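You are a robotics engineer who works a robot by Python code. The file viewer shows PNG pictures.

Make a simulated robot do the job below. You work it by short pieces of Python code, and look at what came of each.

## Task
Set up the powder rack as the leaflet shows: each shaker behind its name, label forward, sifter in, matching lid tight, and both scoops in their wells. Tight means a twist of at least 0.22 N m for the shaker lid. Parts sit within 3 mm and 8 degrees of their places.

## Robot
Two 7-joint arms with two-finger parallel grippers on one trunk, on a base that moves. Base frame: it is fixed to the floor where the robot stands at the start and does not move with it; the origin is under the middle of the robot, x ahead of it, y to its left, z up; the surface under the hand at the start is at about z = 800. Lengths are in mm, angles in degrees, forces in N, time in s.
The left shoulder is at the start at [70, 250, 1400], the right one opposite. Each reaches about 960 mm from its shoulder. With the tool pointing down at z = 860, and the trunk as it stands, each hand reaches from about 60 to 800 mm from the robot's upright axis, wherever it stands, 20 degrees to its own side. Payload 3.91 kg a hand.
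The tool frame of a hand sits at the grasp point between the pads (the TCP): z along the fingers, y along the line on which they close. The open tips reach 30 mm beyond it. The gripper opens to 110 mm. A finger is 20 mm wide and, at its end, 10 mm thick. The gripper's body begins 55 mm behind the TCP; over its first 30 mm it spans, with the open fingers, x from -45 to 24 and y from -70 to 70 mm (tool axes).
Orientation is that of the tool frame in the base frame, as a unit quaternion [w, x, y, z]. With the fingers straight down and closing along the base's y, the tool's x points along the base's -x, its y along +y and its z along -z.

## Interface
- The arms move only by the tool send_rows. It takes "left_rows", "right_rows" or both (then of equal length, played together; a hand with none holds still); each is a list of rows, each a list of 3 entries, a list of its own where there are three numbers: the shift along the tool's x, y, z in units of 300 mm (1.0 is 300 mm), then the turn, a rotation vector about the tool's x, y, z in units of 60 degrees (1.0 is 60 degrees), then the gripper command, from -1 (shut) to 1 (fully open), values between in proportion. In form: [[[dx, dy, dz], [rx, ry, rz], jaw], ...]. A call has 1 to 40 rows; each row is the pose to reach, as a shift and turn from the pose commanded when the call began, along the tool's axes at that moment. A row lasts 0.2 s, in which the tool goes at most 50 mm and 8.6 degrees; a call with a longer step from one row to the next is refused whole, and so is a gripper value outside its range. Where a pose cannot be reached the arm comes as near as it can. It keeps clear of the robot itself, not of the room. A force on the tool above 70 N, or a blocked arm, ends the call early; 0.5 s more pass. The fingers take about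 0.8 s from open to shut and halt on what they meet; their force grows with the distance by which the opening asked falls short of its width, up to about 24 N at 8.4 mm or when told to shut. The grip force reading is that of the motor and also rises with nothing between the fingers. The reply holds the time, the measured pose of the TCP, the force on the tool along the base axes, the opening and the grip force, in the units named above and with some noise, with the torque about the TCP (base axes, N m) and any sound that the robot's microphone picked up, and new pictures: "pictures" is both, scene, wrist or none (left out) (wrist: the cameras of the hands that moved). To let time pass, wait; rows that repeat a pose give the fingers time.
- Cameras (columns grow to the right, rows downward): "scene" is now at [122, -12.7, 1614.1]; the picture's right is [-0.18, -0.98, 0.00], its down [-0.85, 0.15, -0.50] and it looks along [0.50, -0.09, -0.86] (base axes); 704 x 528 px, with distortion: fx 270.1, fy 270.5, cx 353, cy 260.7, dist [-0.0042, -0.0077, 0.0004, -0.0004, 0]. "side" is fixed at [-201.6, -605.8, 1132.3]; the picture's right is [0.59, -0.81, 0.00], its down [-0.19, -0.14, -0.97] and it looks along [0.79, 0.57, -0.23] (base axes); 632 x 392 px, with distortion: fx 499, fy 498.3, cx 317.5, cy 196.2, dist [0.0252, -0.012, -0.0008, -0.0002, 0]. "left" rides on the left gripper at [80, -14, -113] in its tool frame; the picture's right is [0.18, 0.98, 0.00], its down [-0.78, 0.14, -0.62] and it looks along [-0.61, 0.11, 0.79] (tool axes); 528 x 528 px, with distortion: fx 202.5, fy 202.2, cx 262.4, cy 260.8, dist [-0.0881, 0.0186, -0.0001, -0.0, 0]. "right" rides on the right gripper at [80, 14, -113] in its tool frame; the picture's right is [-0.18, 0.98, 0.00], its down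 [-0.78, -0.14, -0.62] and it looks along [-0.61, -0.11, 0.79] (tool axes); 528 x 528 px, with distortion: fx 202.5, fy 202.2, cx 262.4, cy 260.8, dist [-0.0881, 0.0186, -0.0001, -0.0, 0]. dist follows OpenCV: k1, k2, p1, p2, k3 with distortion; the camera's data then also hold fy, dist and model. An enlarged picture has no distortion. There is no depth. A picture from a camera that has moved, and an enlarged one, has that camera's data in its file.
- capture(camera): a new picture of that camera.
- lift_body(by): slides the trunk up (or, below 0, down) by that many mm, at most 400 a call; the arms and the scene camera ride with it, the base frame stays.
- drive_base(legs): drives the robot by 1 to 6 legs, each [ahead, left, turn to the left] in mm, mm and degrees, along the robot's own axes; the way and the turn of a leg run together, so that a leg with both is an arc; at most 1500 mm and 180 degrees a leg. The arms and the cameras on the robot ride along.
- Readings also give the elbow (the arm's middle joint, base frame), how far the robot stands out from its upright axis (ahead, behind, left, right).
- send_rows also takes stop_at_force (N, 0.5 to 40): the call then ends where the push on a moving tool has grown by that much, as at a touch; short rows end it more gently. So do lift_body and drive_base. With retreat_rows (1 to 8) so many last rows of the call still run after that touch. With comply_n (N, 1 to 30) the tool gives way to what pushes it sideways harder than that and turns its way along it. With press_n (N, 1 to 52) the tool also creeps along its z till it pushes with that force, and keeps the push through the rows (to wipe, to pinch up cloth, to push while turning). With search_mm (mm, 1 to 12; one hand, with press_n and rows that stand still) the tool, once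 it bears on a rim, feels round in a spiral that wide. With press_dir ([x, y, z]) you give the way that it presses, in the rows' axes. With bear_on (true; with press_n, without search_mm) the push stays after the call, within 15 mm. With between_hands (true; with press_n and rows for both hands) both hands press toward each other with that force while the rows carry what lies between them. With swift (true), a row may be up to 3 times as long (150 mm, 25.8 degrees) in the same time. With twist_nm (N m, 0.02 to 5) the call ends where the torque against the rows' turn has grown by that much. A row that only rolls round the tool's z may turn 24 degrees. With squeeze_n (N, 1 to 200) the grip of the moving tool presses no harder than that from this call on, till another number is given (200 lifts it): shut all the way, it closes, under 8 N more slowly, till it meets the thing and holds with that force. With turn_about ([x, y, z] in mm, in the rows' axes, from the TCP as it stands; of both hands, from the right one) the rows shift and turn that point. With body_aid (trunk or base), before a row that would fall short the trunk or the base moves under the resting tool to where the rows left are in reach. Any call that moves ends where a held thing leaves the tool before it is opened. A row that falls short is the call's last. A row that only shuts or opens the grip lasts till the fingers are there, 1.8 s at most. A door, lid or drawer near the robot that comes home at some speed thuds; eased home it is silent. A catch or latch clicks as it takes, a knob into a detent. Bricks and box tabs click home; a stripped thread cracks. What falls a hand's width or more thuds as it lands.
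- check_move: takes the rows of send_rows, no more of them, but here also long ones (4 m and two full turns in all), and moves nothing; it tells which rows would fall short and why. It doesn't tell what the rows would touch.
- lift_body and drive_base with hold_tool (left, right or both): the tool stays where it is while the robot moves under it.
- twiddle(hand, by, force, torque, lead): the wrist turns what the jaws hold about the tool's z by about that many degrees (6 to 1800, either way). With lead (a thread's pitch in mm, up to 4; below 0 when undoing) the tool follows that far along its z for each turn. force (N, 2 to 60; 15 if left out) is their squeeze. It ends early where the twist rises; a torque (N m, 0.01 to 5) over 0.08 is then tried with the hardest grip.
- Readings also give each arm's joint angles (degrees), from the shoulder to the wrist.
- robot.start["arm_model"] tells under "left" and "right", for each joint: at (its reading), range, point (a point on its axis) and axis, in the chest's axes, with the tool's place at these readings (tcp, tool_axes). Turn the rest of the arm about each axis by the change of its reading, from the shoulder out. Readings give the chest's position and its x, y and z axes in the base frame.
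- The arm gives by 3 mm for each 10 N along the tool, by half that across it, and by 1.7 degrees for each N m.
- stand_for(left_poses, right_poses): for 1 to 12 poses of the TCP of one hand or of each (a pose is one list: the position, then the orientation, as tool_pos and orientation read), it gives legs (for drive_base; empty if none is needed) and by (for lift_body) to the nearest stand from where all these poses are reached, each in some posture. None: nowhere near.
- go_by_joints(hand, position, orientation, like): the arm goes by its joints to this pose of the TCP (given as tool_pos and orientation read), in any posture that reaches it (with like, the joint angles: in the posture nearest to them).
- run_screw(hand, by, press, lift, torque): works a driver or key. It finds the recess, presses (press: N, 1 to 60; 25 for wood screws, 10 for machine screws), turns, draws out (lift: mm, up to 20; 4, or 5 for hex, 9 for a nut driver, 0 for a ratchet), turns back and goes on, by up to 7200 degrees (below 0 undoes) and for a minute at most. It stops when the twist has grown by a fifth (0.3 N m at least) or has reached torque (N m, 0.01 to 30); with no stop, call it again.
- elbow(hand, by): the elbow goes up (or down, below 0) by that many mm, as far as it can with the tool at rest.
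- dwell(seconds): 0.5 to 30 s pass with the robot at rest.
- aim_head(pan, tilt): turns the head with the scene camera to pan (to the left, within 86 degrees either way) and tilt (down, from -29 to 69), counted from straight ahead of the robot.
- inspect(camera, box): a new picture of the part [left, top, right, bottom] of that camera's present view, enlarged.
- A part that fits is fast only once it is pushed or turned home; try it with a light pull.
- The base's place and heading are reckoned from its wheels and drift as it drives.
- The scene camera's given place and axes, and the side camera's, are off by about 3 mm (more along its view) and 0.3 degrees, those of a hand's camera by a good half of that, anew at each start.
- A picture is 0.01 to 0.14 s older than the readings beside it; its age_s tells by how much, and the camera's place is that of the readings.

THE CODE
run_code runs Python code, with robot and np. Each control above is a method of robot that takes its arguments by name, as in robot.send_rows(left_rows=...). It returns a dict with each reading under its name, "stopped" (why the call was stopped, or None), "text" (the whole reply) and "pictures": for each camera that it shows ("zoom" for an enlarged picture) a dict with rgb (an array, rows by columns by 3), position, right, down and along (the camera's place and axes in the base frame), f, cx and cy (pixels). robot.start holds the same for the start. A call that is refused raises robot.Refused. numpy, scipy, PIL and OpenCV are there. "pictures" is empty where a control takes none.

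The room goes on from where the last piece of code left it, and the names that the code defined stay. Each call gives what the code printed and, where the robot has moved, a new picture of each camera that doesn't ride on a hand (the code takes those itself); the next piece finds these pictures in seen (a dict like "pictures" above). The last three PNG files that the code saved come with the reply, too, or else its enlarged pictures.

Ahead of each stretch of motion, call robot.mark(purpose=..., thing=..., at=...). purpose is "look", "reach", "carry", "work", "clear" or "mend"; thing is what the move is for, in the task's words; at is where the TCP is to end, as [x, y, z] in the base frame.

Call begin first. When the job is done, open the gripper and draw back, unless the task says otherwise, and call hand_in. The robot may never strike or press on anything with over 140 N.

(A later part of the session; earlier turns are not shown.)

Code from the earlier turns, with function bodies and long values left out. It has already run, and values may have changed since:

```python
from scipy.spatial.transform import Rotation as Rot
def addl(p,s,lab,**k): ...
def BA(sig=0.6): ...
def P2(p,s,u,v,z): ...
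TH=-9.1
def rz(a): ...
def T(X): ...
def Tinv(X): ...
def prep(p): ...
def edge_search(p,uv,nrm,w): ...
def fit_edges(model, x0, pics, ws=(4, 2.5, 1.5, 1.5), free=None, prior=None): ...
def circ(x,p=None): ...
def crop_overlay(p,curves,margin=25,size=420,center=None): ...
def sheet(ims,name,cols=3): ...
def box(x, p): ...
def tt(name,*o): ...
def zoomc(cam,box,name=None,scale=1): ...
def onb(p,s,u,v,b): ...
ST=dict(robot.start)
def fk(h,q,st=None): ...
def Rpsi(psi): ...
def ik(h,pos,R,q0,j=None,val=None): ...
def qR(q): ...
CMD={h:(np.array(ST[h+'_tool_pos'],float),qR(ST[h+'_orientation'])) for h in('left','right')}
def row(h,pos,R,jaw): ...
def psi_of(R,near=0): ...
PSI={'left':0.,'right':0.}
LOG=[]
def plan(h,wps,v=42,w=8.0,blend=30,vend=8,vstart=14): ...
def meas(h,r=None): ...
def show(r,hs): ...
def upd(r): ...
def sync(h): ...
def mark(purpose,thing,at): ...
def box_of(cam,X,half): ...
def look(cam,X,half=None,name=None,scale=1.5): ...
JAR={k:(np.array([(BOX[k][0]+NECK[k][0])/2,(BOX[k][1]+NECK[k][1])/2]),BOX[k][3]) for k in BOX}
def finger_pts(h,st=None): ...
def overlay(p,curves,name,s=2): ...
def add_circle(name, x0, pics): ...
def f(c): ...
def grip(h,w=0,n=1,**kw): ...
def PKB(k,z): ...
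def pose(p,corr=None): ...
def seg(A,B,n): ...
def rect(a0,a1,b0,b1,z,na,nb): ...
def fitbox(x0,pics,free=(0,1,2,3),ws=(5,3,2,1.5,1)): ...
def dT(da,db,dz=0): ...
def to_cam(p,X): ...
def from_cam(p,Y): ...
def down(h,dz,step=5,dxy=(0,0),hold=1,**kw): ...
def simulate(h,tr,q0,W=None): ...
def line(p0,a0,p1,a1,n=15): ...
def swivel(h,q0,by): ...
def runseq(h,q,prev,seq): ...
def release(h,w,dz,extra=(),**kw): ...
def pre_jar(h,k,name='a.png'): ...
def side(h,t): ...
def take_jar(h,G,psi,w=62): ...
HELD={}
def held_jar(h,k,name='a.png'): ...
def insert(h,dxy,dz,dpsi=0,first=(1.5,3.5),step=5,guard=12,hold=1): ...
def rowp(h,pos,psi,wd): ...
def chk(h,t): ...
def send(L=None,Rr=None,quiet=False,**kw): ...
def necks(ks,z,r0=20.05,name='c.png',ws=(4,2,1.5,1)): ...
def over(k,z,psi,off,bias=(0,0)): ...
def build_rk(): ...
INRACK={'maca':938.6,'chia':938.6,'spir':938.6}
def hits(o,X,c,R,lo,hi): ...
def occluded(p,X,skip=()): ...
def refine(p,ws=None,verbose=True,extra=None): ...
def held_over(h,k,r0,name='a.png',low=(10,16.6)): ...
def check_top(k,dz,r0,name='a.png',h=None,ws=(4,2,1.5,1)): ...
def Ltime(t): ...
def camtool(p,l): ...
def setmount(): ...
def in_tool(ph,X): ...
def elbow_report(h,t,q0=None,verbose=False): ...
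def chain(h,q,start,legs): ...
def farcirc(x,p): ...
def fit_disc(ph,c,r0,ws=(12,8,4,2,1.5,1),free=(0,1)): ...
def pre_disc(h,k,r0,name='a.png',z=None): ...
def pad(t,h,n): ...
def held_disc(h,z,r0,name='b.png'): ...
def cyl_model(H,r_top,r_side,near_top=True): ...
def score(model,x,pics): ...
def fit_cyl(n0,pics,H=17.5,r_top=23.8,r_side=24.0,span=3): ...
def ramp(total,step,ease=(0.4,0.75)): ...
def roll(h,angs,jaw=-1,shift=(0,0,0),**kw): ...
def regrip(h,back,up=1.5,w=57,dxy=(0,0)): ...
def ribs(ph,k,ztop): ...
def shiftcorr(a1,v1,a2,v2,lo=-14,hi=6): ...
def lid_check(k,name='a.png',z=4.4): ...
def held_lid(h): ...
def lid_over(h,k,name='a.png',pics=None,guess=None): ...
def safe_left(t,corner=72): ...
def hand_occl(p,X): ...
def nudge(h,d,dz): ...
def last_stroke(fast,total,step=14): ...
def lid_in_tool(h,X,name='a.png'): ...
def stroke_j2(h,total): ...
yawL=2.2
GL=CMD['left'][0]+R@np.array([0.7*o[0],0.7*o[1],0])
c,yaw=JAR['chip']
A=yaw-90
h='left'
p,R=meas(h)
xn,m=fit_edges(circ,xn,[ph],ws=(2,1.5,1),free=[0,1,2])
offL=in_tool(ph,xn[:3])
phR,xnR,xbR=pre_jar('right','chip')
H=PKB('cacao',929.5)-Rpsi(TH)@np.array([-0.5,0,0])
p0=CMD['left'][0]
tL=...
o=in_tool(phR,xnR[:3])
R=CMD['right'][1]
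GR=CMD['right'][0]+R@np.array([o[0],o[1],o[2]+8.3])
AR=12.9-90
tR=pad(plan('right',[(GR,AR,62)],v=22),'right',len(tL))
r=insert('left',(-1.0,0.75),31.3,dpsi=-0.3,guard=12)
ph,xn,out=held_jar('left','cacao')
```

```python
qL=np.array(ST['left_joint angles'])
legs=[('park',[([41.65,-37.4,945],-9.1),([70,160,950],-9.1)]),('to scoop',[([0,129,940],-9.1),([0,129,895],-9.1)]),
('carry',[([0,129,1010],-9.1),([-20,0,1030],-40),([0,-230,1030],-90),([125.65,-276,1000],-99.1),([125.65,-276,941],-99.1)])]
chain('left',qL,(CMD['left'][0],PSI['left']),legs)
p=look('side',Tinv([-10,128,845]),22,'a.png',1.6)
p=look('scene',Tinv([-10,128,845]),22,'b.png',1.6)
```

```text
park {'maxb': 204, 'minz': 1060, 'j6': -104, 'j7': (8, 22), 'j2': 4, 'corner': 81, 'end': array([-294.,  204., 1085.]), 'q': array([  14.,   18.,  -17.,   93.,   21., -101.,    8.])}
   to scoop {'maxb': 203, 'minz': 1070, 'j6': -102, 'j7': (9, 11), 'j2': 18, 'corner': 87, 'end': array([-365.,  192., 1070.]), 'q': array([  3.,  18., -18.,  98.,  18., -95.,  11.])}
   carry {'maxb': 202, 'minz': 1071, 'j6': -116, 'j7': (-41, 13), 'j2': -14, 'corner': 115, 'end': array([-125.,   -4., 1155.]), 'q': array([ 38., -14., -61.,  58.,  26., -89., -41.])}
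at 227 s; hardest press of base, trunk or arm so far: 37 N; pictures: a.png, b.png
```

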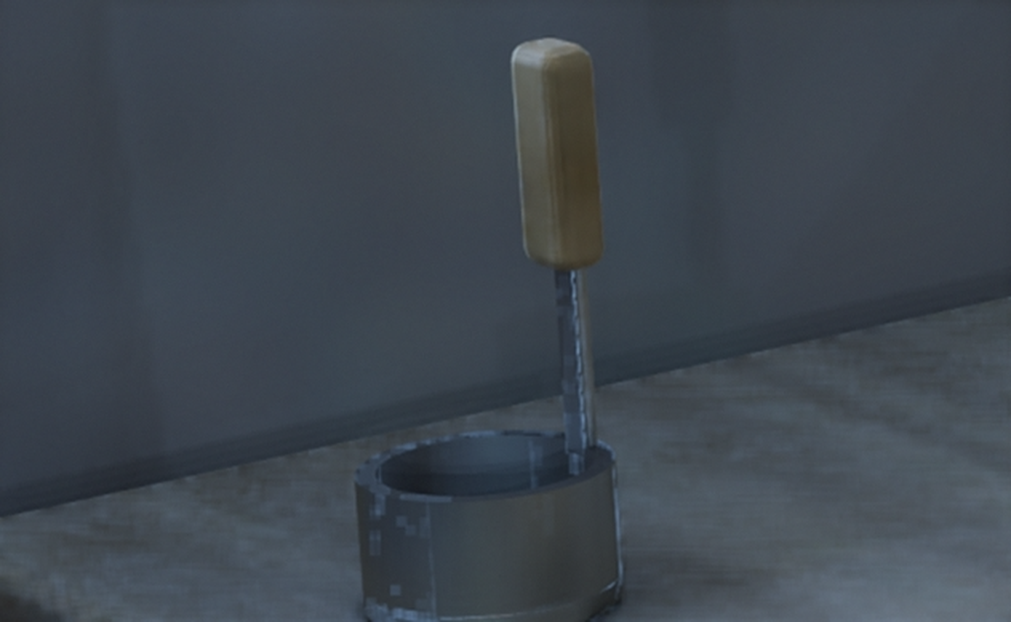

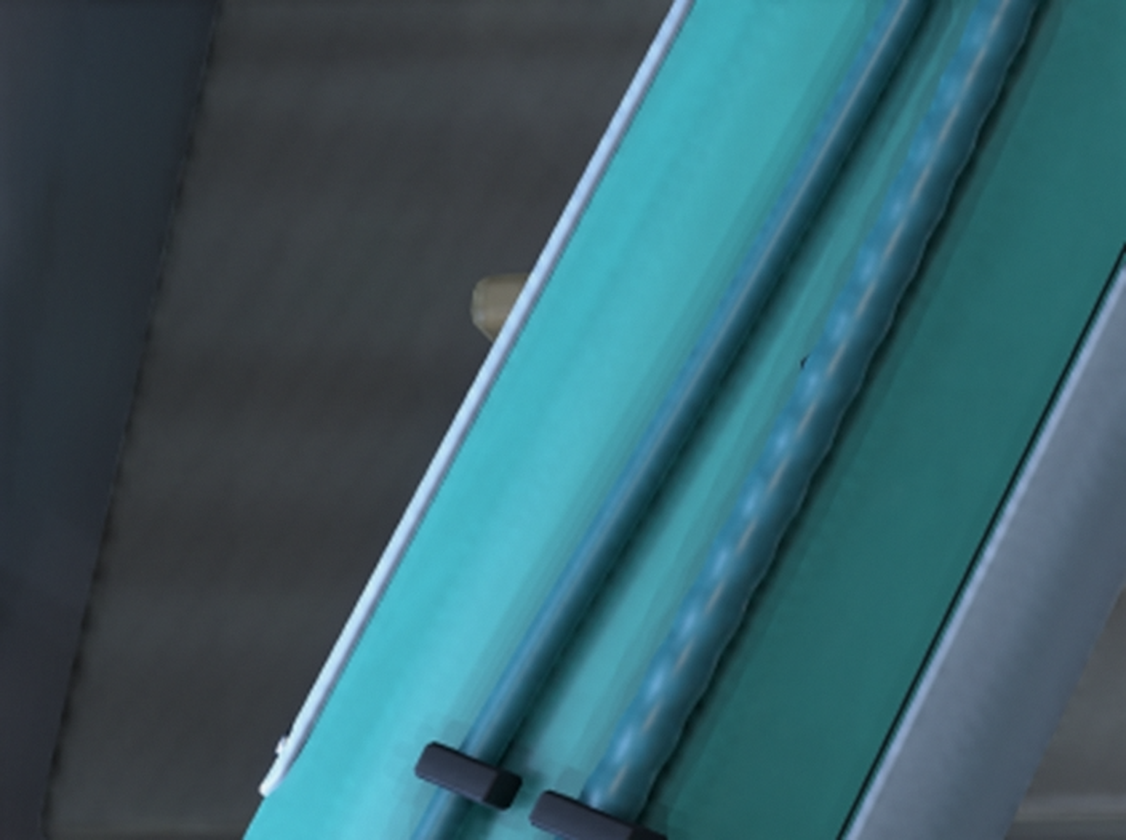

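```python
p0=CMD['left'][0]-[0,0,0.8]
mark('reach','CHIPOTLE shaker',CMD['right'][0])
r=send(L=[(p0,PSI['left'],0),(p0,PSI['left'],58),(p0,PSI['left'],58)],Rr=[(CMD['right'][0],PSI['right'],0)]*3)
assert 42<r['right_width']<47.5
def grabbed(h):
    p,R=meas(h); ph=look(h,p-[0,0,15],110)
    xn,m=fit_edges(circ,[p[0],p[1],892.7,20.05],[ph],ws=(14,8,4,2,1.5,1),free=[0,1]); xn,m=fit_edges(circ,xn,[ph],ws=(2,1.5,1),free=[0,1,2])
    off=in_tool(ph,xn[:3]); print('neck in tool',off,R.T@(xn[:3]-p),m); HELD[h]=(to_cam(ph,xn[:3]),off,ph,xn); return off
offR=grabbed('right')
INRACK['cacao']=904.6
H=PKB('chip',837+8+92+offR[2])-Rpsi(TH)@np.array([offR[0],0,0]); print(T(H))
p0=CMD['right'][0]
tR=plan('right',[(np.r_[p0[:2],990],PSI['right'],0),(Tinv([60,-345,985]),-25,0),(Tinv([36,-230,950]),TH,0),(np.r_[H[:2],944],TH,0),(H,TH,0)],blend=[50,60,40,12],v=40)
print(len(tR),[(T(p).round(0).tolist(),round(a)) for p,a,w in tR])
p0=CMD['left'][0]
tL=plan('left',[(np.r_[p0[:2],952],PSI['left'],58),(Tinv([80,160,950]),TH,44)],blend=10)
print(len(tL),[(T(p).round(0).tolist(),round(a)) for p,a,w in tL])
print(safe_left(tL),chk('left',tL),chk('right',tR)); elbow_report('right',tR,verbose=True)
```

```text
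left pos [472.   78.1 896.7] T [ 40.71 -36.75 896.7 ] err [ 0.53 -0.19 -0.7 ] rot err [-0.09  0.35  0.11] psi -9.4 w 58.4 grip 0.1 F [0.9, 0.3, -0.1] M [0.03, 0.0, 0.01]
   q [9.3, 3.9, -30.8, 91.6, 8.2, -97.5, 21.9] elbowT [-305.65   99.79 1061.1 ]
right pos [ 686.7 -354.7  886.3] T [ 321.15 -430.15  886.3 ] err [ 1.11  2.05 -2.84] rot err [ 0.63 -0.5  -0.08] psi -77.1 w 45.3 grip 24.1 F [-0.1, -0.1, 0.6] M [-0.01, 0.0, -0.02]
   q [38.6, 19.7, -27.3, 46.6, 32.6, -78.1, 81.9] elbowT [ -37.85 -508.01 1164.1 ]
t 228.7 stopped: None {"left joints allow a turn about the tool's z of": [240.0, -60.0], "right joints allow a turn about the tool's z of": [110.0, -260.0], 'hardest press of base, trunk or arm so far': '37 N', 'stops so far': 3} [4.8, -0.4, 1450.6] [0.4, -3.0, -0.0]
neck in tool [-1.43  0.35 -8.09] [-0.86 -0.88 -7.23] 0.14452331952014863
[  40.22 -113.3   928.91]
18 [([320.0, -432.0, 905.0], -77), ([320.0, -432.0, 934.0], -77), ([314.0, -430.0, 971.0], -76), ([282.0, -420.0, 989.0], -69), ([245.0, -407.0, 989.0], -62), ([208.0, -395.0, 988.0], -55), ([171.0, -382.0, 987.0], -47), ([134.0, -370.0, 986.0], -40), ([97.0, -356.0, 985.0], -32), ([67.0, -331.0, 980.0], -25), ([50.0, -297.0, 970.0], -18), ([42.0, -261.0, 959.0], -13), ([38.0, -222.0, 951.0], -10), ([38.0, -184.0, 948.0], -9), ([39.0, -153.0, 946.0], -9), ([40.0, -129.0, 945.0], -9), ([40.0, -114.0, 938.0], -9), ([40.0, -113.0, 929.0], -9)]
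9 [([40.0, -37.0, 914.0], -9), ([40.0, -37.0, 943.0], -9), ([47.0, -3.0, 952.0], -9), ([55.0, 38.0, 951.0], -9), ([63.0, 77.0, 951.0], -9), ([70.0, 109.0, 951.0], -9), ([75.0, 134.0, 950.0], -9), ([78.0, 151.0, 950.0], -9), ([80.0, 160.0, 950.0], -9)]
left {'maxb': 202, 'minz': 1060, 'j6': -105, 'j7': (8, 22), 'j2': 4, 'corner': 81, 'end': array([-284.,  202., 1086.]), 'q': array([  15.,   18.,  -17.,   92.,   21., -101.,    8.])}
check left every row is in reach
check right right hand would fall short: row 16, 17, 18 (row 16: the arm would meet the other arm; short by 6.0 mm and 0.0 degrees; the last pose is in reach with the trunk moved by -250.0 mm; with body_aid the robot looks for a place from which the rows are in reach)
True True False
right {'maxb': -445, 'minz': 1094, 'j6': -99, 'j7': (63, 85), 'j2': 9, 'corner': 234, 'end': array([-123., -445., 1094.]), 'q': array([ 25.,   9., -56.,  91.,  26., -97.,  65.])}
at 229 s; hardest press of base, trunk or arm so far: 37 N; pictures: scene, side, 468_zoom.png
```

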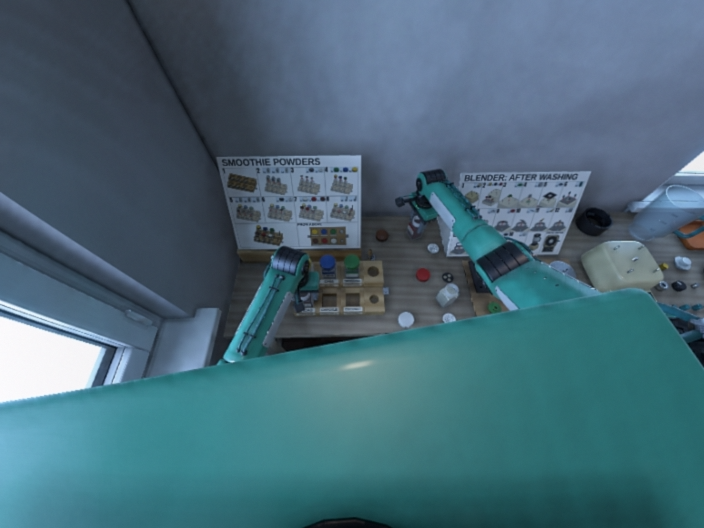

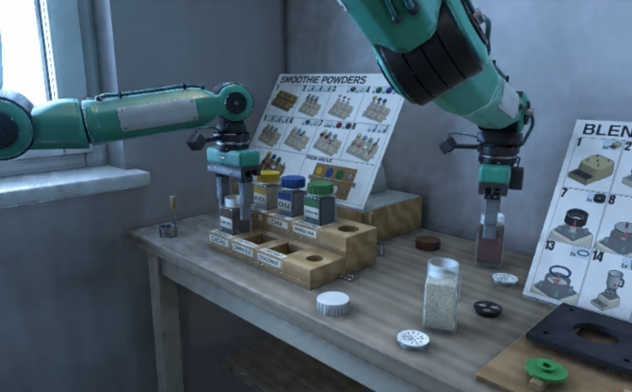

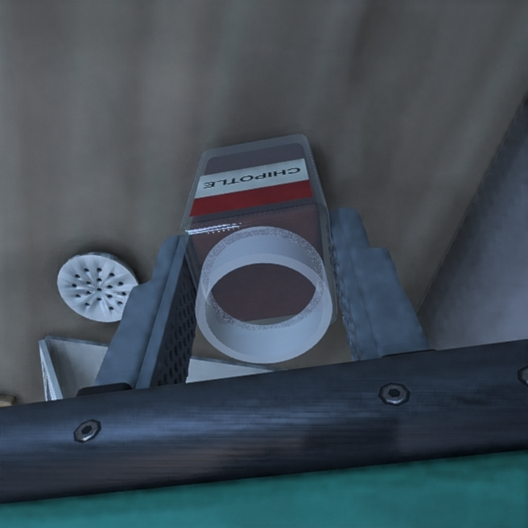

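```python
p0=CMD['left'][0]
tL=plan('left',[(np.r_[p0[:2],954],PSI['left'],58),(Tinv([80,160,950]),TH,44)],blend=10,v=32)
print([(T(p).round(0).tolist(),round(a)) for p,a,w in tL])
assert safe_left(tL)
n=max(len(tL),len(tR)); tL2=tL+[tL[-1]]*(n-len(tL))
c=robot.check_move(left_rows=[rowp('left',*x) for x in tL2],right_rows=[rowp('right',*x) for x in tR]); print(c['text'])
assert 'fall short' not in c['text']
mark('carry','CHIPOTLE shaker',H-[0,0,32])
r=send(L=tL,Rr=tR); assert not r['stopped']
ph,xn,out=held_jar('right','chip')
```

```text
[([40.0, -37.0, 914.0], -9), ([40.0, -37.0, 942.0], -9), ([45.0, -14.0, 954.0], -9), ([51.0, 17.0, 953.0], -9), ([57.0, 48.0, 952.0], -9), ([64.0, 79.0, 952.0], -9), ([70.0, 110.0, 951.0], -9), ([75.0, 134.0, 951.0], -9), ([78.0, 151.0, 950.0], -9), ([80.0, 160.0, 950.0], -9)]
left {'maxb': 202, 'minz': 1060, 'j6': -106, 'j7': (8, 22), 'j2': 4, 'corner': 81, 'end': array([-284.,  202., 1086.]), 'q': array([  15.,   18.,  -17.,   92.,   21., -101.,    8.])}
every row is in reach
left pos [543.2 266.6 948.7] T [ 81.2  160.63 948.7 ] err [ 1.28  0.44 -1.3 ] rot err [-0.11  0.12 -0.3 ] psi -9.1 w 44.0 grip 0.0 F [0.1, -0.5, -0.1] M [-0.02, 0.0, -0.01]
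   q [14.9, 17.6, -16.7, 92.3, 21.2, -101.2, 7.6] elbowT [-284.93  204.99 1088.4 ]
right pos [460.5   3.1 928.4] T [  41.21 -112.63  928.4 ] err [ 1.08  0.51 -0.51] rot err [ 0.74 -0.75 -0.19] psi -9.1 w 45.3 grip 23.8 F [0.0, 0.8, -0.7] M [0.0, -0.01, 0.01]
   q [24.6, 10.3, -57.3, 91.7, 25.9, -95.5, 66.2] elbowT [-123.42 -453.66 1096.9 ]
t 233.5 stopped: None {"left joints allow a turn about the tool's z of": [210.0, -120.0], "right joints allow a turn about the tool's z of": [110.0, -270.0], 'hardest press of base, trunk or arm so far': '37 N', 'stops so far': 3} [4.1, -0.0, 1450.5] [0.4, -3.0, -0.0]
refine right [-0.31 -0.76 -0.74 -0.04  0.02  0.11] n 214 inl 212 med 0.25
refine scene [ 0.25  0.09 -0.35  0.    0.    0.01] n 200 inl 196 med 0.25
refine side [ 0.43  0.32  0.41 -0.04  0.    0.01] n 255 inl 222 med 0.31
neck by earlier grip [  0.01  -0.02 936.45]
neck (hand cam) [ -0.38   0.09 937.05] 0.23777136157747183
  body right [  0.92   0.49 845.05] -0.39 0.3066563432483741
  body scene [  1.03  -0.06 845.05] 0.0 0.7282350653868601
at 234 s; hardest press of base, trunk or arm so far: 37 N; pictures: scene, side, a.png
```

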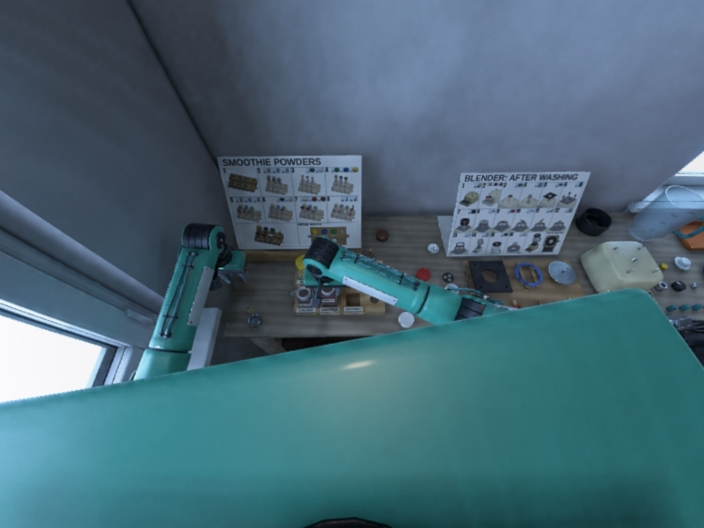

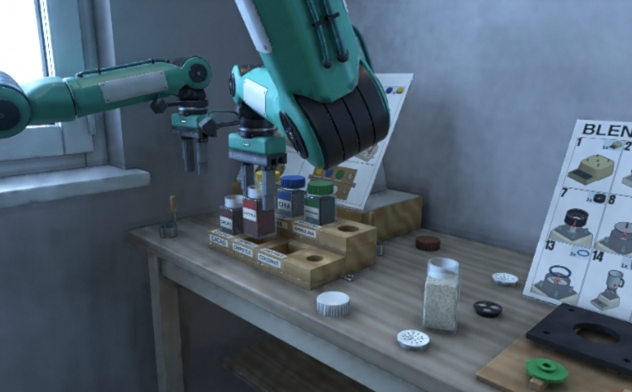

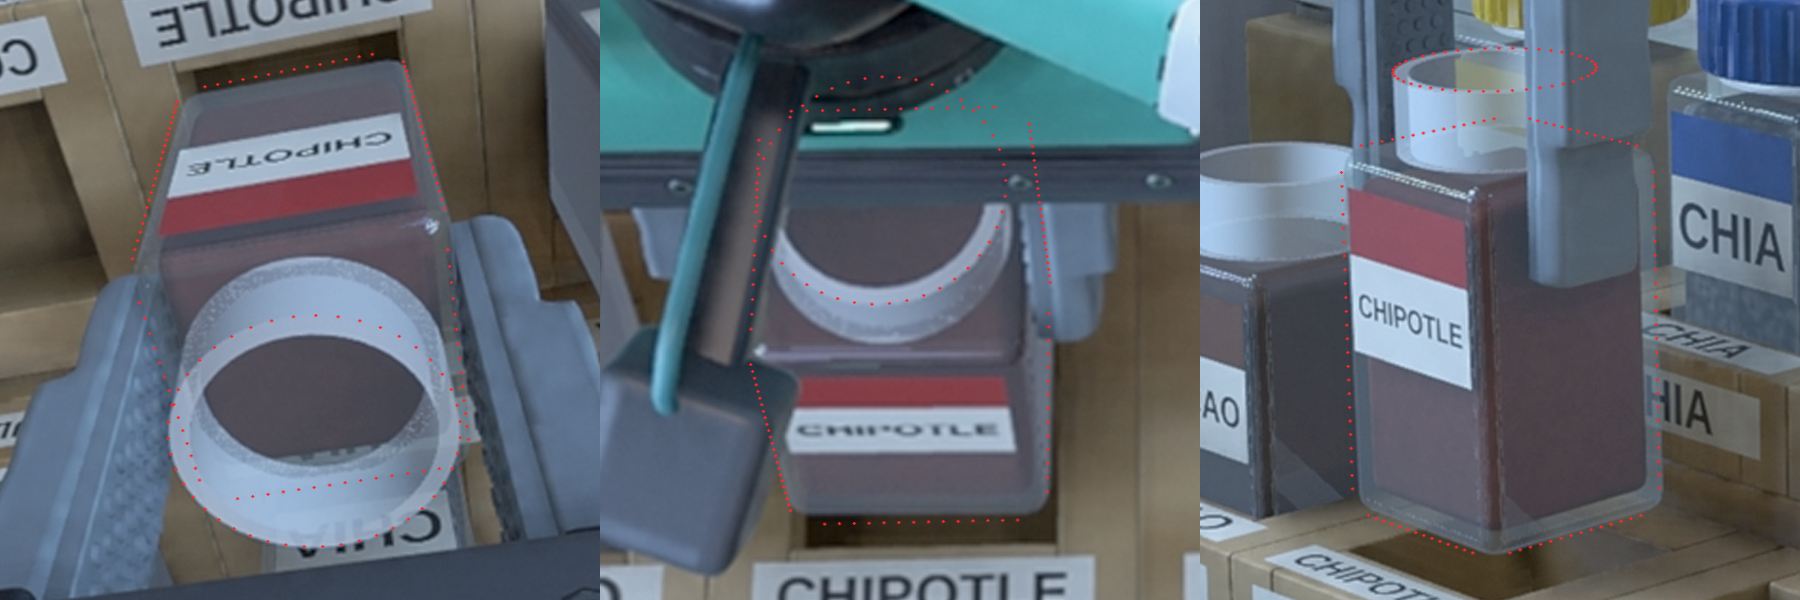

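```python
r=insert('right',(-1.4,-0.25),32.0,dpsi=0.3,guard=12)
ph,xn,out=held_jar('right','chip')
```

```text
right pos [458.1   5.  897.4] T [  38.54 -111.13  897.4 ] err [0.1  2.43 0.49] rot err [ 0.54 -0.5  -0.03] psi -8.8 w 45.3 grip 24.3 F [0.2, -0.7, 5.6] M [-0.17, 0.09, 0.03]
   q [23.7, 9.6, -58.1, 87.2, 24.7, -91.3, 64.6] elbowT [-128.81 -447.84 1092.6 ]
t 235.5 stopped: None {"right joints allow a turn about the tool's z of": [120.0, -270.0], 'hardest press of base, trunk or arm so far': '37 N', 'stops so far': 3} [3.1, 2.3, 1450.7] [0.4, -3.0, -0.0]
refine right [ 0.48 -0.77 -0.62 -0.05  0.23  0.03] n 158 inl 154 med 0.28
refine scene [ 0.33  0.03 -0.39 -0.   -0.    0.  ] n 182 inl 177 med 0.27
refine side [ 0.59  0.4   0.48 -0.04  0.    0.02] n 279 inl 256 med 0.27
neck by earlier grip [ -0.86   0.56 904.2 ]
neck (hand cam) [ -1.15   0.61 904.68] 0.21804024273600459
  body right [ -0.84   1.09 812.68] 0.73 0.3992000117335483
  body scene [ -0.57   0.63 812.68] 0.0 1.2533702455748603
at 236 s; hardest press of base, trunk or arm so far: 37 N; pictures: scene, side, a.png
```

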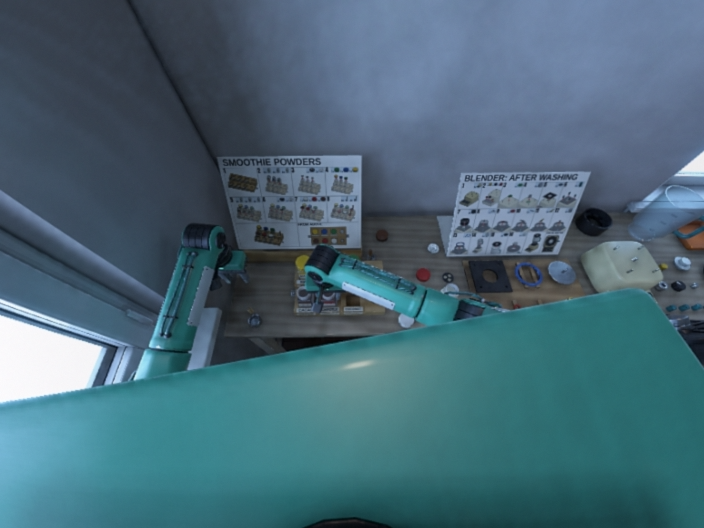

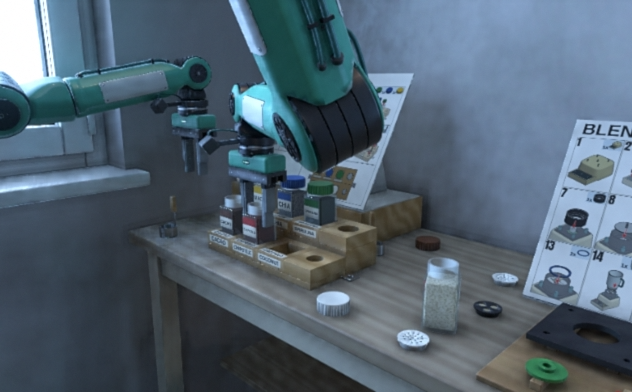

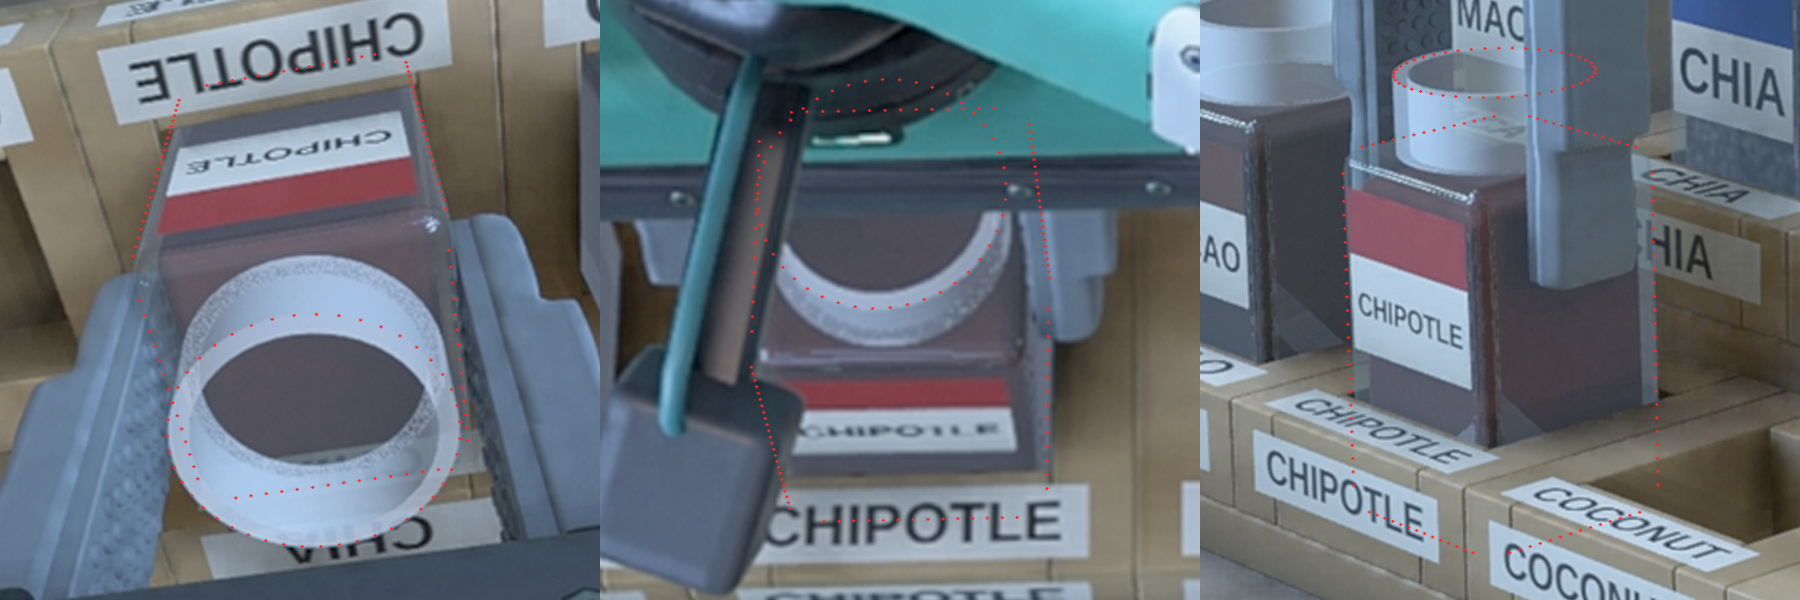

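```python
INRACK['chip']=904.6
c,yaw=JAR['coco']; A=yaw+180
t=release('right',58,58,extra=[(np.r_[c,962],A,64),(np.r_[c,940],A,64)],blend=[10,20])
print(len(t),[(T(p).round(0).tolist(),round(a)) for p,a,w in t])
assert chk('right',t); elbow_report('right',t,verbose=True)
mark('reach','COCONUT shaker',np.r_[c,884])
r=send(Rr=t); assert not r['stopped']
phR,xnR,xbR=pre_jar('right','coco'); print(in_tool(phR,xnR[:3]))
necks(['cacao','chip'],904.6)
```

```text
21 [([39.0, -114.0, 897.0], -9), ([39.0, -114.0, 897.0], -9), ([39.0, -114.0, 913.0], -9), ([39.0, -114.0, 943.0], -9), ([39.0, -135.0, 955.0], -2), ([40.0, -161.0, 956.0], 6), ([40.0, -188.0, 956.0], 14), ([41.0, -214.0, 957.0], 22), ([41.0, -241.0, 957.0], 30), ([42.0, -267.0, 958.0], 38), ([42.0, -293.0, 958.0], 46), ([43.0, -320.0, 959.0], 54), ([43.0, -346.0, 959.0], 62), ([44.0, -373.0, 960.0], 70), ([44.0, -399.0, 960.0], 78), ([45.0, -426.0, 961.0], 86), ([45.0, -451.0, 961.0], 93), ([45.0, -472.0, 962.0], 99), ([46.0, -487.0, 960.0], 104), ([46.0, -497.0, 949.0], 107), ([46.0, -498.0, 940.0], 107)]
check right every row is in reach
right {'maxb': -444, 'minz': 1093, 'j6': -99, 'j7': (-61, 66), 'j2': 10, 'corner': 230, 'end': array([-155., -759., 1298.]), 'q': array([ 30.,  66., -70., 108.,  55., -65., -61.])}
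right pos [ 405.1 -377.1  934.1] T [  46.64 -496.81  934.1 ] err [ 0.97  0.88 -5.9 ] rot err [ 0.76 -0.7  -0.12] psi 107.4 w 63.5 grip 0.0 F [0.2, 0.1, 0.3] M [0.01, 0.01, -0.01]
   q [28.5, 65.6, -69.2, 108.8, 53.8, -63.3, -60.3] elbowT [-154.46 -764.48 1295.8 ]
t 241.6 stopped: None {"right joints allow a turn about the tool's z of": [310.0, -120.0], 'hardest press of base, trunk or arm so far': '37 N', 'stops so far': 3} [4.3, -1.3, 1451.9] [0.4, -3.0, -0.0]
neck hand [ 404.02 -377.09  892.7    20.05] 0.27404530271112104 was [ 404.13 -377.98] -72.63679103206488
box hand [ 403.7  -377.46  801.    -70.57   22.5    75.5 ] 0.37503544043014997
neck scene [ 404.18 -377.67  892.7    20.05] 0.156957270914098
in tool (reported) [ 0.05  1.68 41.38]
[ 1.31  0.28 40.36]
refine scene [ 0.35 -0.12 -0.25 -0.    0.    0.01] n 360 inl 355 med 0.28
refine side [ 0.21  0.12  0.24 -0.02 -0.01  0.01] n 150 inl 143 med 0.26
cacao [ -0.02  -0.35 904.8 ] 0.19
chip [  0.33   0.88 904.67] 0.17
at 242 s; hardest press of base, trunk or arm so far: 37 N; pictures: scene, side, a.png, c.png
```

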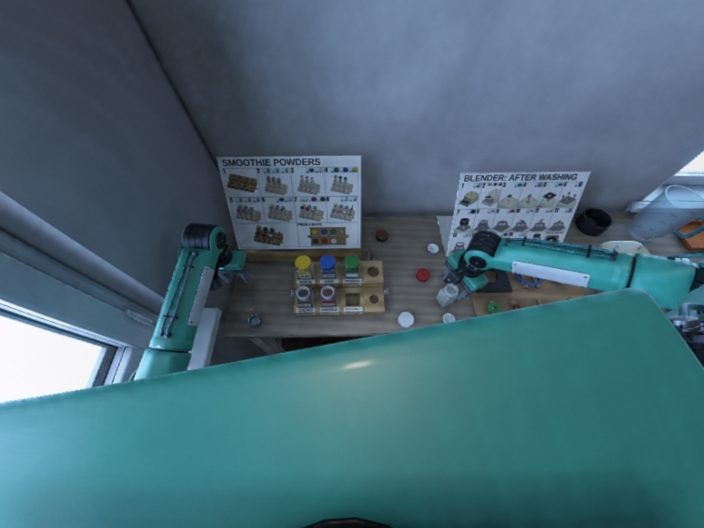

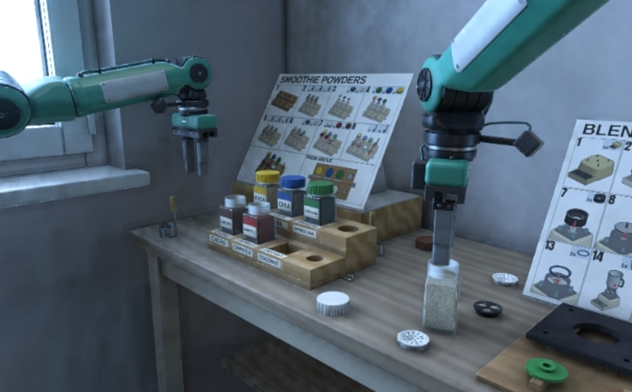

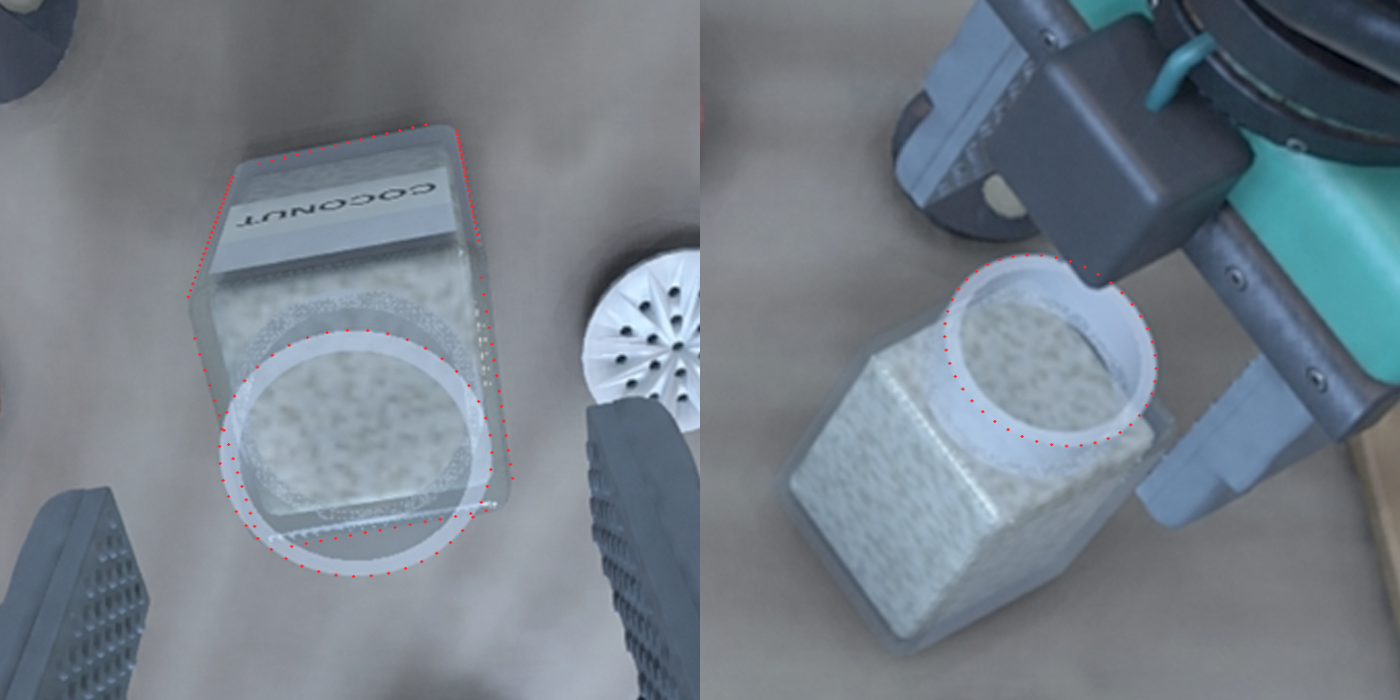

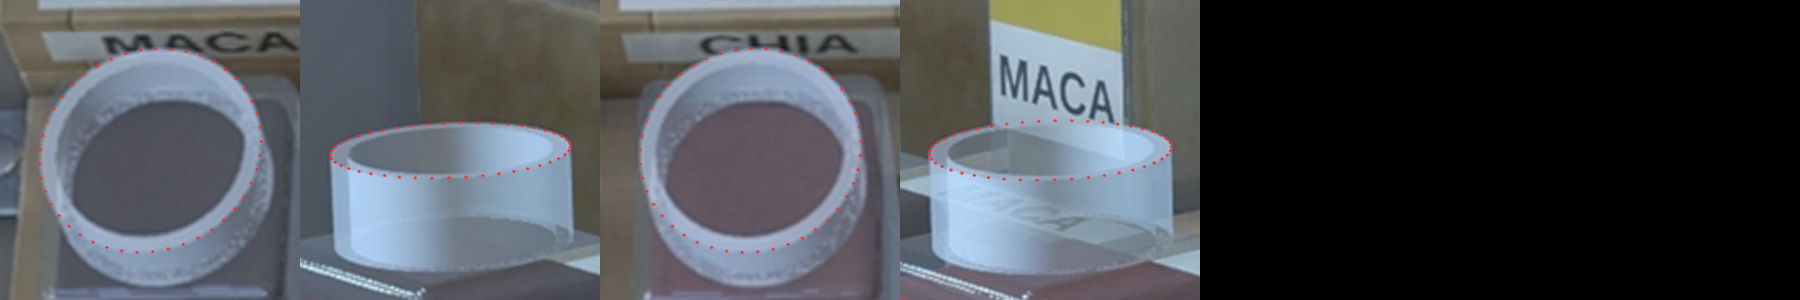

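```python
for L_ in LOG[-12:]:
    R=qR(L_['right_orientation']); z=R[:,2]; print(L_['time_s'],np.degrees([z[1],-z[0]]).round(2), '| left',np.degrees([qR(L_['left_orientation'])[1,2],-qR(L_['left_orientation'])[0,2]]).round(2))
```

```text
202.2 [-0.15 -0.29] | left [-0.    0.11]
206.2 [ 0.08 -0.41] | left [-0.    0.11]
210.2 [-0.26 -0.68] | left [-0.    0.11]
216.1 [ 0.86 -0.46] | left [-0.    0.11]
221.3 [ 0.75 -0.9 ] | left [0.11 0.23]
222.3 [ 0.75 -0.9 ] | left [0.11 0.23]
225.0 [ 0.54 -0.43] | left [0.24 0.1 ]
227.1 [ 0.54 -0.43] | left [0.35 0.09]
228.7 [ 0.63 -0.5 ] | left [-0.09  0.35]
233.5 [ 0.74 -0.75] | left [-0.1   0.12]
235.5 [ 0.54 -0.5 ] | left [-0.11  0.01]
241.6 [ 0.76 -0.7 ] | left [0.01 0.11]
at 242 s; hardest press of base, trunk or arm so far: 37 N; pictures: none, as the robot has not moved
```

```python
Rt=Rot.from_rotvec(np.radians([0.67,-0.6,0])).as_matrix()
CMD['right']=(meas('right')[0],Rt@Rpsi(PSI['right']))
o=in_tool(phR,xnR[:3]); GR=CMD['right'][0]+CMD['right'][1]@o-[0,0,8.3]; print(GR,JAR['coco'])
AR=180-71.5
r=send(Rr=plan('right',[(GR,AR,62)],v=22)); assert not r['stopped']
r=grip('right'); assert 42<r['right_width']<47.5
offR=grabbed('right')
H=PKB('coco',837+8+92+offR[2])-Rpsi(TH)@np.array([offR[0],0,0]); print(T(H))
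p0=CMD['right'][0]
tR=plan('right',[(np.r_[p0[:2],946],PSI['right'],0),(np.r_[H[:2],946],TH,0),(H,TH,0)],blend=[25,14],v=40)
print(len(tR),[(T(p).round(0).tolist(),round(a)) for p,a,w in tR]); print(chk('right',tR)); elbow_report('right',tR,verbose=True)
```

```text
[ 405.64 -377.96  885.44] (array([ 404.13, -377.98]), np.float64(-72.63679103206488))
right pos [ 405.5 -376.8  883.9] T [  46.99 -496.45  883.9 ] err [-0.14  1.16 -1.54] rot err [0.16 0.03 0.05] psi 108.5 w 61.8 grip 0.1 F [0.0, 0.2, -0.2] M [0.01, 0.0, 0.01]
   q [26.8, 61.2, -70.8, 101.5, 51.8, -60.3, -63.2] elbowT [-150.54 -748.46 1269.7 ]
t 242.9 stopped: None {"right joints allow a turn about the tool's z of": [310.0, -120.0], 'hardest press of base, trunk or arm so far': '37 N', 'stops so far': 3} [4.3, -1.3, 1451.9] [0.4, -3.0, -0.0]
right pos [ 406.6 -376.7  884.2] T [  48.06 -496.17  884.2 ] err [ 0.96  1.26 -1.24] rot err [0.32 0.05 0.3 ] psi 108.5 w 45.7 grip 23.9 F [0.5, -0.9, 0.6] M [0.0, 0.02, 0.01]
   q [26.8, 61.2, -70.8, 101.4, 51.7, -60.2, -63.2] elbowT [-151.69 -745.1  1265.  ]
t 243.9 stopped: None {"right joints allow a turn about the tool's z of": [310.0, -120.0], 'hardest press of base, trunk or arm so far': '37 N', 'stops so far': 3} [4.3, -1.3, 1451.9] [0.4, -3.0, -0.0]
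neck in tool [-0.74  0.05 -9.52] [ 0.31  1.16 -9.09] 0.158220146735994
[  40.91 -189.2   927.48]
19 [([47.0, -498.0, 902.0], 108), ([47.0, -496.0, 930.0], 108), ([47.0, -477.0, 946.0], 101), ([46.0, -456.0, 946.0], 93), ([46.0, -435.0, 946.0], 85), ([46.0, -415.0, 946.0], 77), ([45.0, -394.0, 946.0], 69), ([45.0, -373.0, 946.0], 61), ([44.0, -352.0, 946.0], 53), ([44.0, -332.0, 946.0], 45), ([43.0, -311.0, 946.0], 37), ([43.0, -290.0, 946.0], 29), ([43.0, -269.0, 946.0], 21), ([42.0, -248.0, 946.0], 13), ([42.0, -228.0, 946.0], 6), ([41.0, -211.0, 946.0], -1), ([41.0, -198.0, 945.0], -6), ([41.0, -190.0, 937.0], -9), ([41.0, -189.0, 927.0], -9)]
check right every row is in reach
True
right {'maxb': -516, 'minz': 1102, 'j6': -97, 'j7': (-63, 64), 'j2': 19, 'corner': 278, 'end': array([-133., -516., 1102.]), 'q': array([ 22.,  19., -55.,  98.,  29., -95.,  63.])}
at 244 s; hardest press of base, trunk or arm so far: 37 N; pictures: scene, side, 496_zoom.png
```

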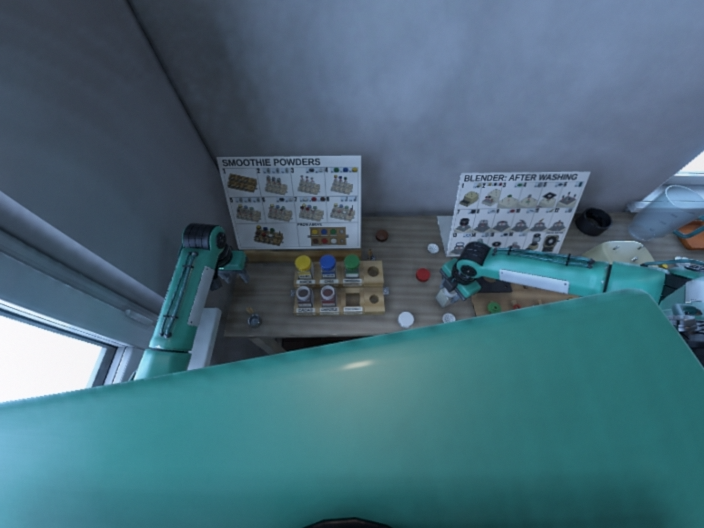

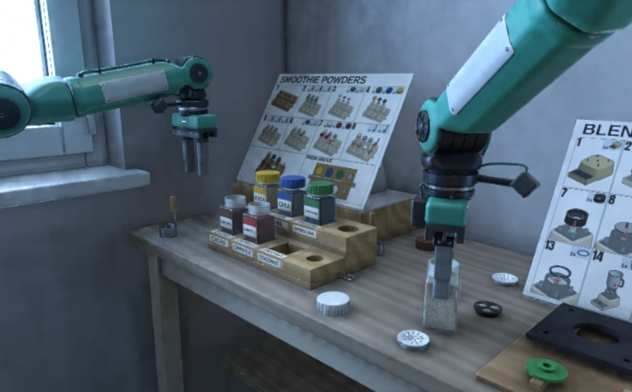

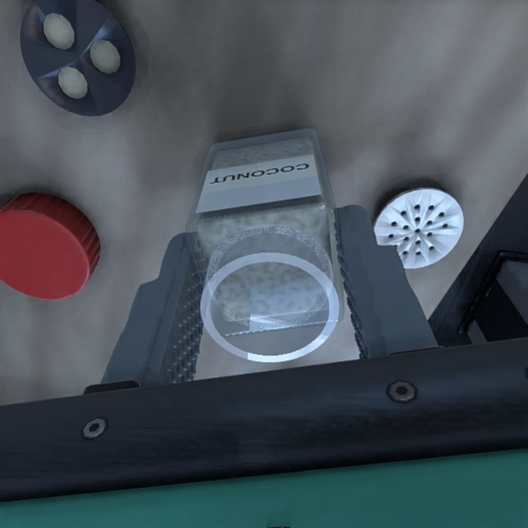

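```python
mark('carry','COCONUT shaker',H-[0,0,32])
tR[-1]=(tR[-1][0]+[0,0,1],tR[-1][1],0)
r=send(Rr=tR); assert not r['stopped']
ph,xn,out=held_jar('right','coco')
```

```text
right pos [448.6 -71.3 929.2] T [  41.23 -187.98  929.2 ] err [0.51 1.16 0.72] rot err [ 0.23 -0.02  0.5 ] psi -9.1 w 45.7 grip 23.9 F [-1.0, 0.0, -1.6] M [0.01, 0.01, 0.0]
   q [22.4, 19.9, -55.5, 98.9, 29.7, -95.0, 64.0] elbowT [-130.27 -520.28 1104.3 ]
t 248.3 stopped: None {"right joints allow a turn about the tool's z of": [140.0, -280.0], 'hardest press of base, trunk or arm so far': '37 N', 'stops so far': 3} [3.6, 0.7, 1451.1] [0.4, -3.0, -0.0]
refine right [ 0.86 -0.85 -0.86  0.    0.01  0.08] n 136 inl 136 med 0.26
refine scene [ 0.34 -0.13 -0.21 -0.01 -0.    0.02] n 270 inl 269 med 0.28
refine side [ 0.43  0.24  0.43 -0.04 -0.    0.02] n 195 inl 172 med 0.26
neck by earlier grip [ -0.15  -0.12 936.6 ]
neck (hand cam) [ -0.05  -0.14 936.45] 0.13404168276044864
  body right [ -0.86   0.46 844.45] -0.23 0.35059942086255136
  body scene [ -0.9    0.09 844.45] 0.0 0.45863627013521907
at 248 s; hardest press of base, trunk or arm so far: 37 N; pictures: scene, side, a.png
```

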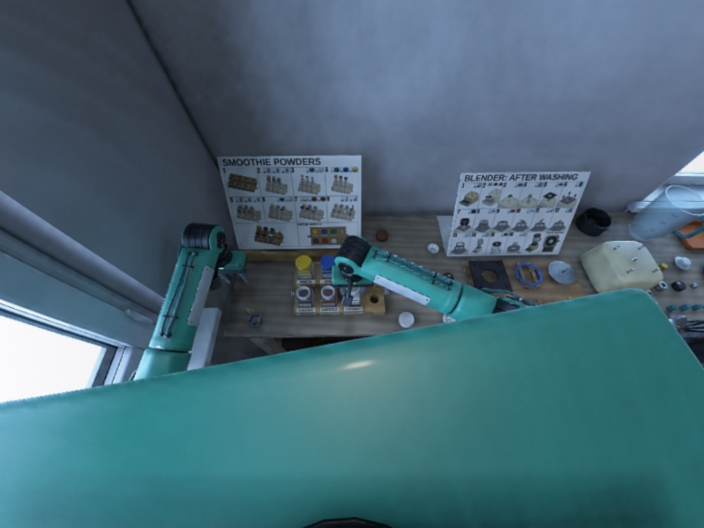

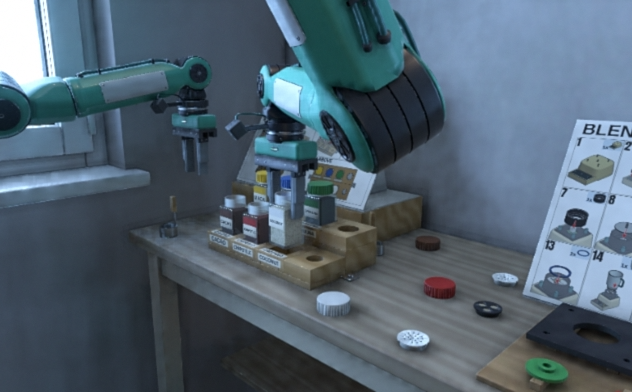

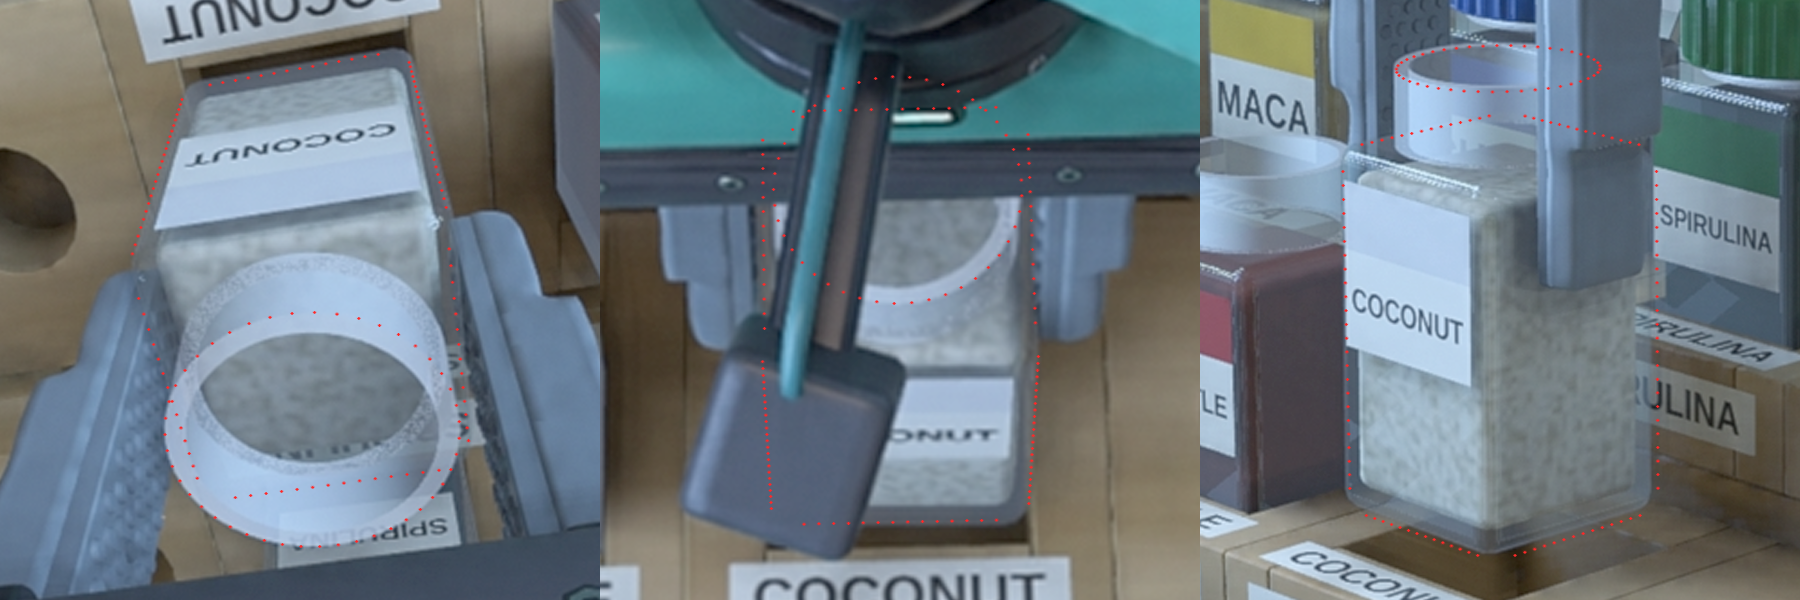

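```python
r=insert('right',(1.0,-0.45),31.6,dpsi=0.1,guard=12)
ph,xn,out=held_jar('right','coco')
```

```text
right pos [450.2 -72.4 896.3] T [  42.98 -188.81  896.3 ] err [ 1.19  0.66 -0.58] rot err [ 0.23 -0.02 -0.18] psi -9.0 w 45.7 grip 23.9 F [-0.1, -0.1, -0.5] M [0.04, -0.05, 0.0]
   q [21.4, 19.2, -56.0, 94.5, 28.2, -90.8, 63.0] elbowT [-140.26 -514.19 1099.9 ]
t 251.2 stopped: None {"right joints allow a turn about the tool's z of": [140.0, -280.0], 'hardest press of base, trunk or arm so far': '37 N', 'stops so far': 3} [3.7, 0.7, 1451.1] [0.4, -3.0, -0.0]
refine right [ 0.56 -0.06 -1.53 -0.07  0.12  0.05] n 107 inl 106 med 0.26
refine scene [ 0.33 -0.01 -0.34 -0.01  0.    0.02] n 258 inl 253 med 0.27
refine side [ 0.43  0.23  0.41 -0.04 -0.01  0.02] n 179 inl 176 med 0.24
neck by earlier grip [  1.06  -0.13 904.58]
neck (hand cam) [  1.04  -0.12 904.58] 0.19437214913737313
  body right [ -0.1    0.62 812.58] -0.05 0.5534401055656738
  body scene [  1.6   -0.41 812.58] 0.0 0.6593626100272693
at 251 s; hardest press of base, trunk or arm so far: 37 N; pictures: scene, side, a.png
```

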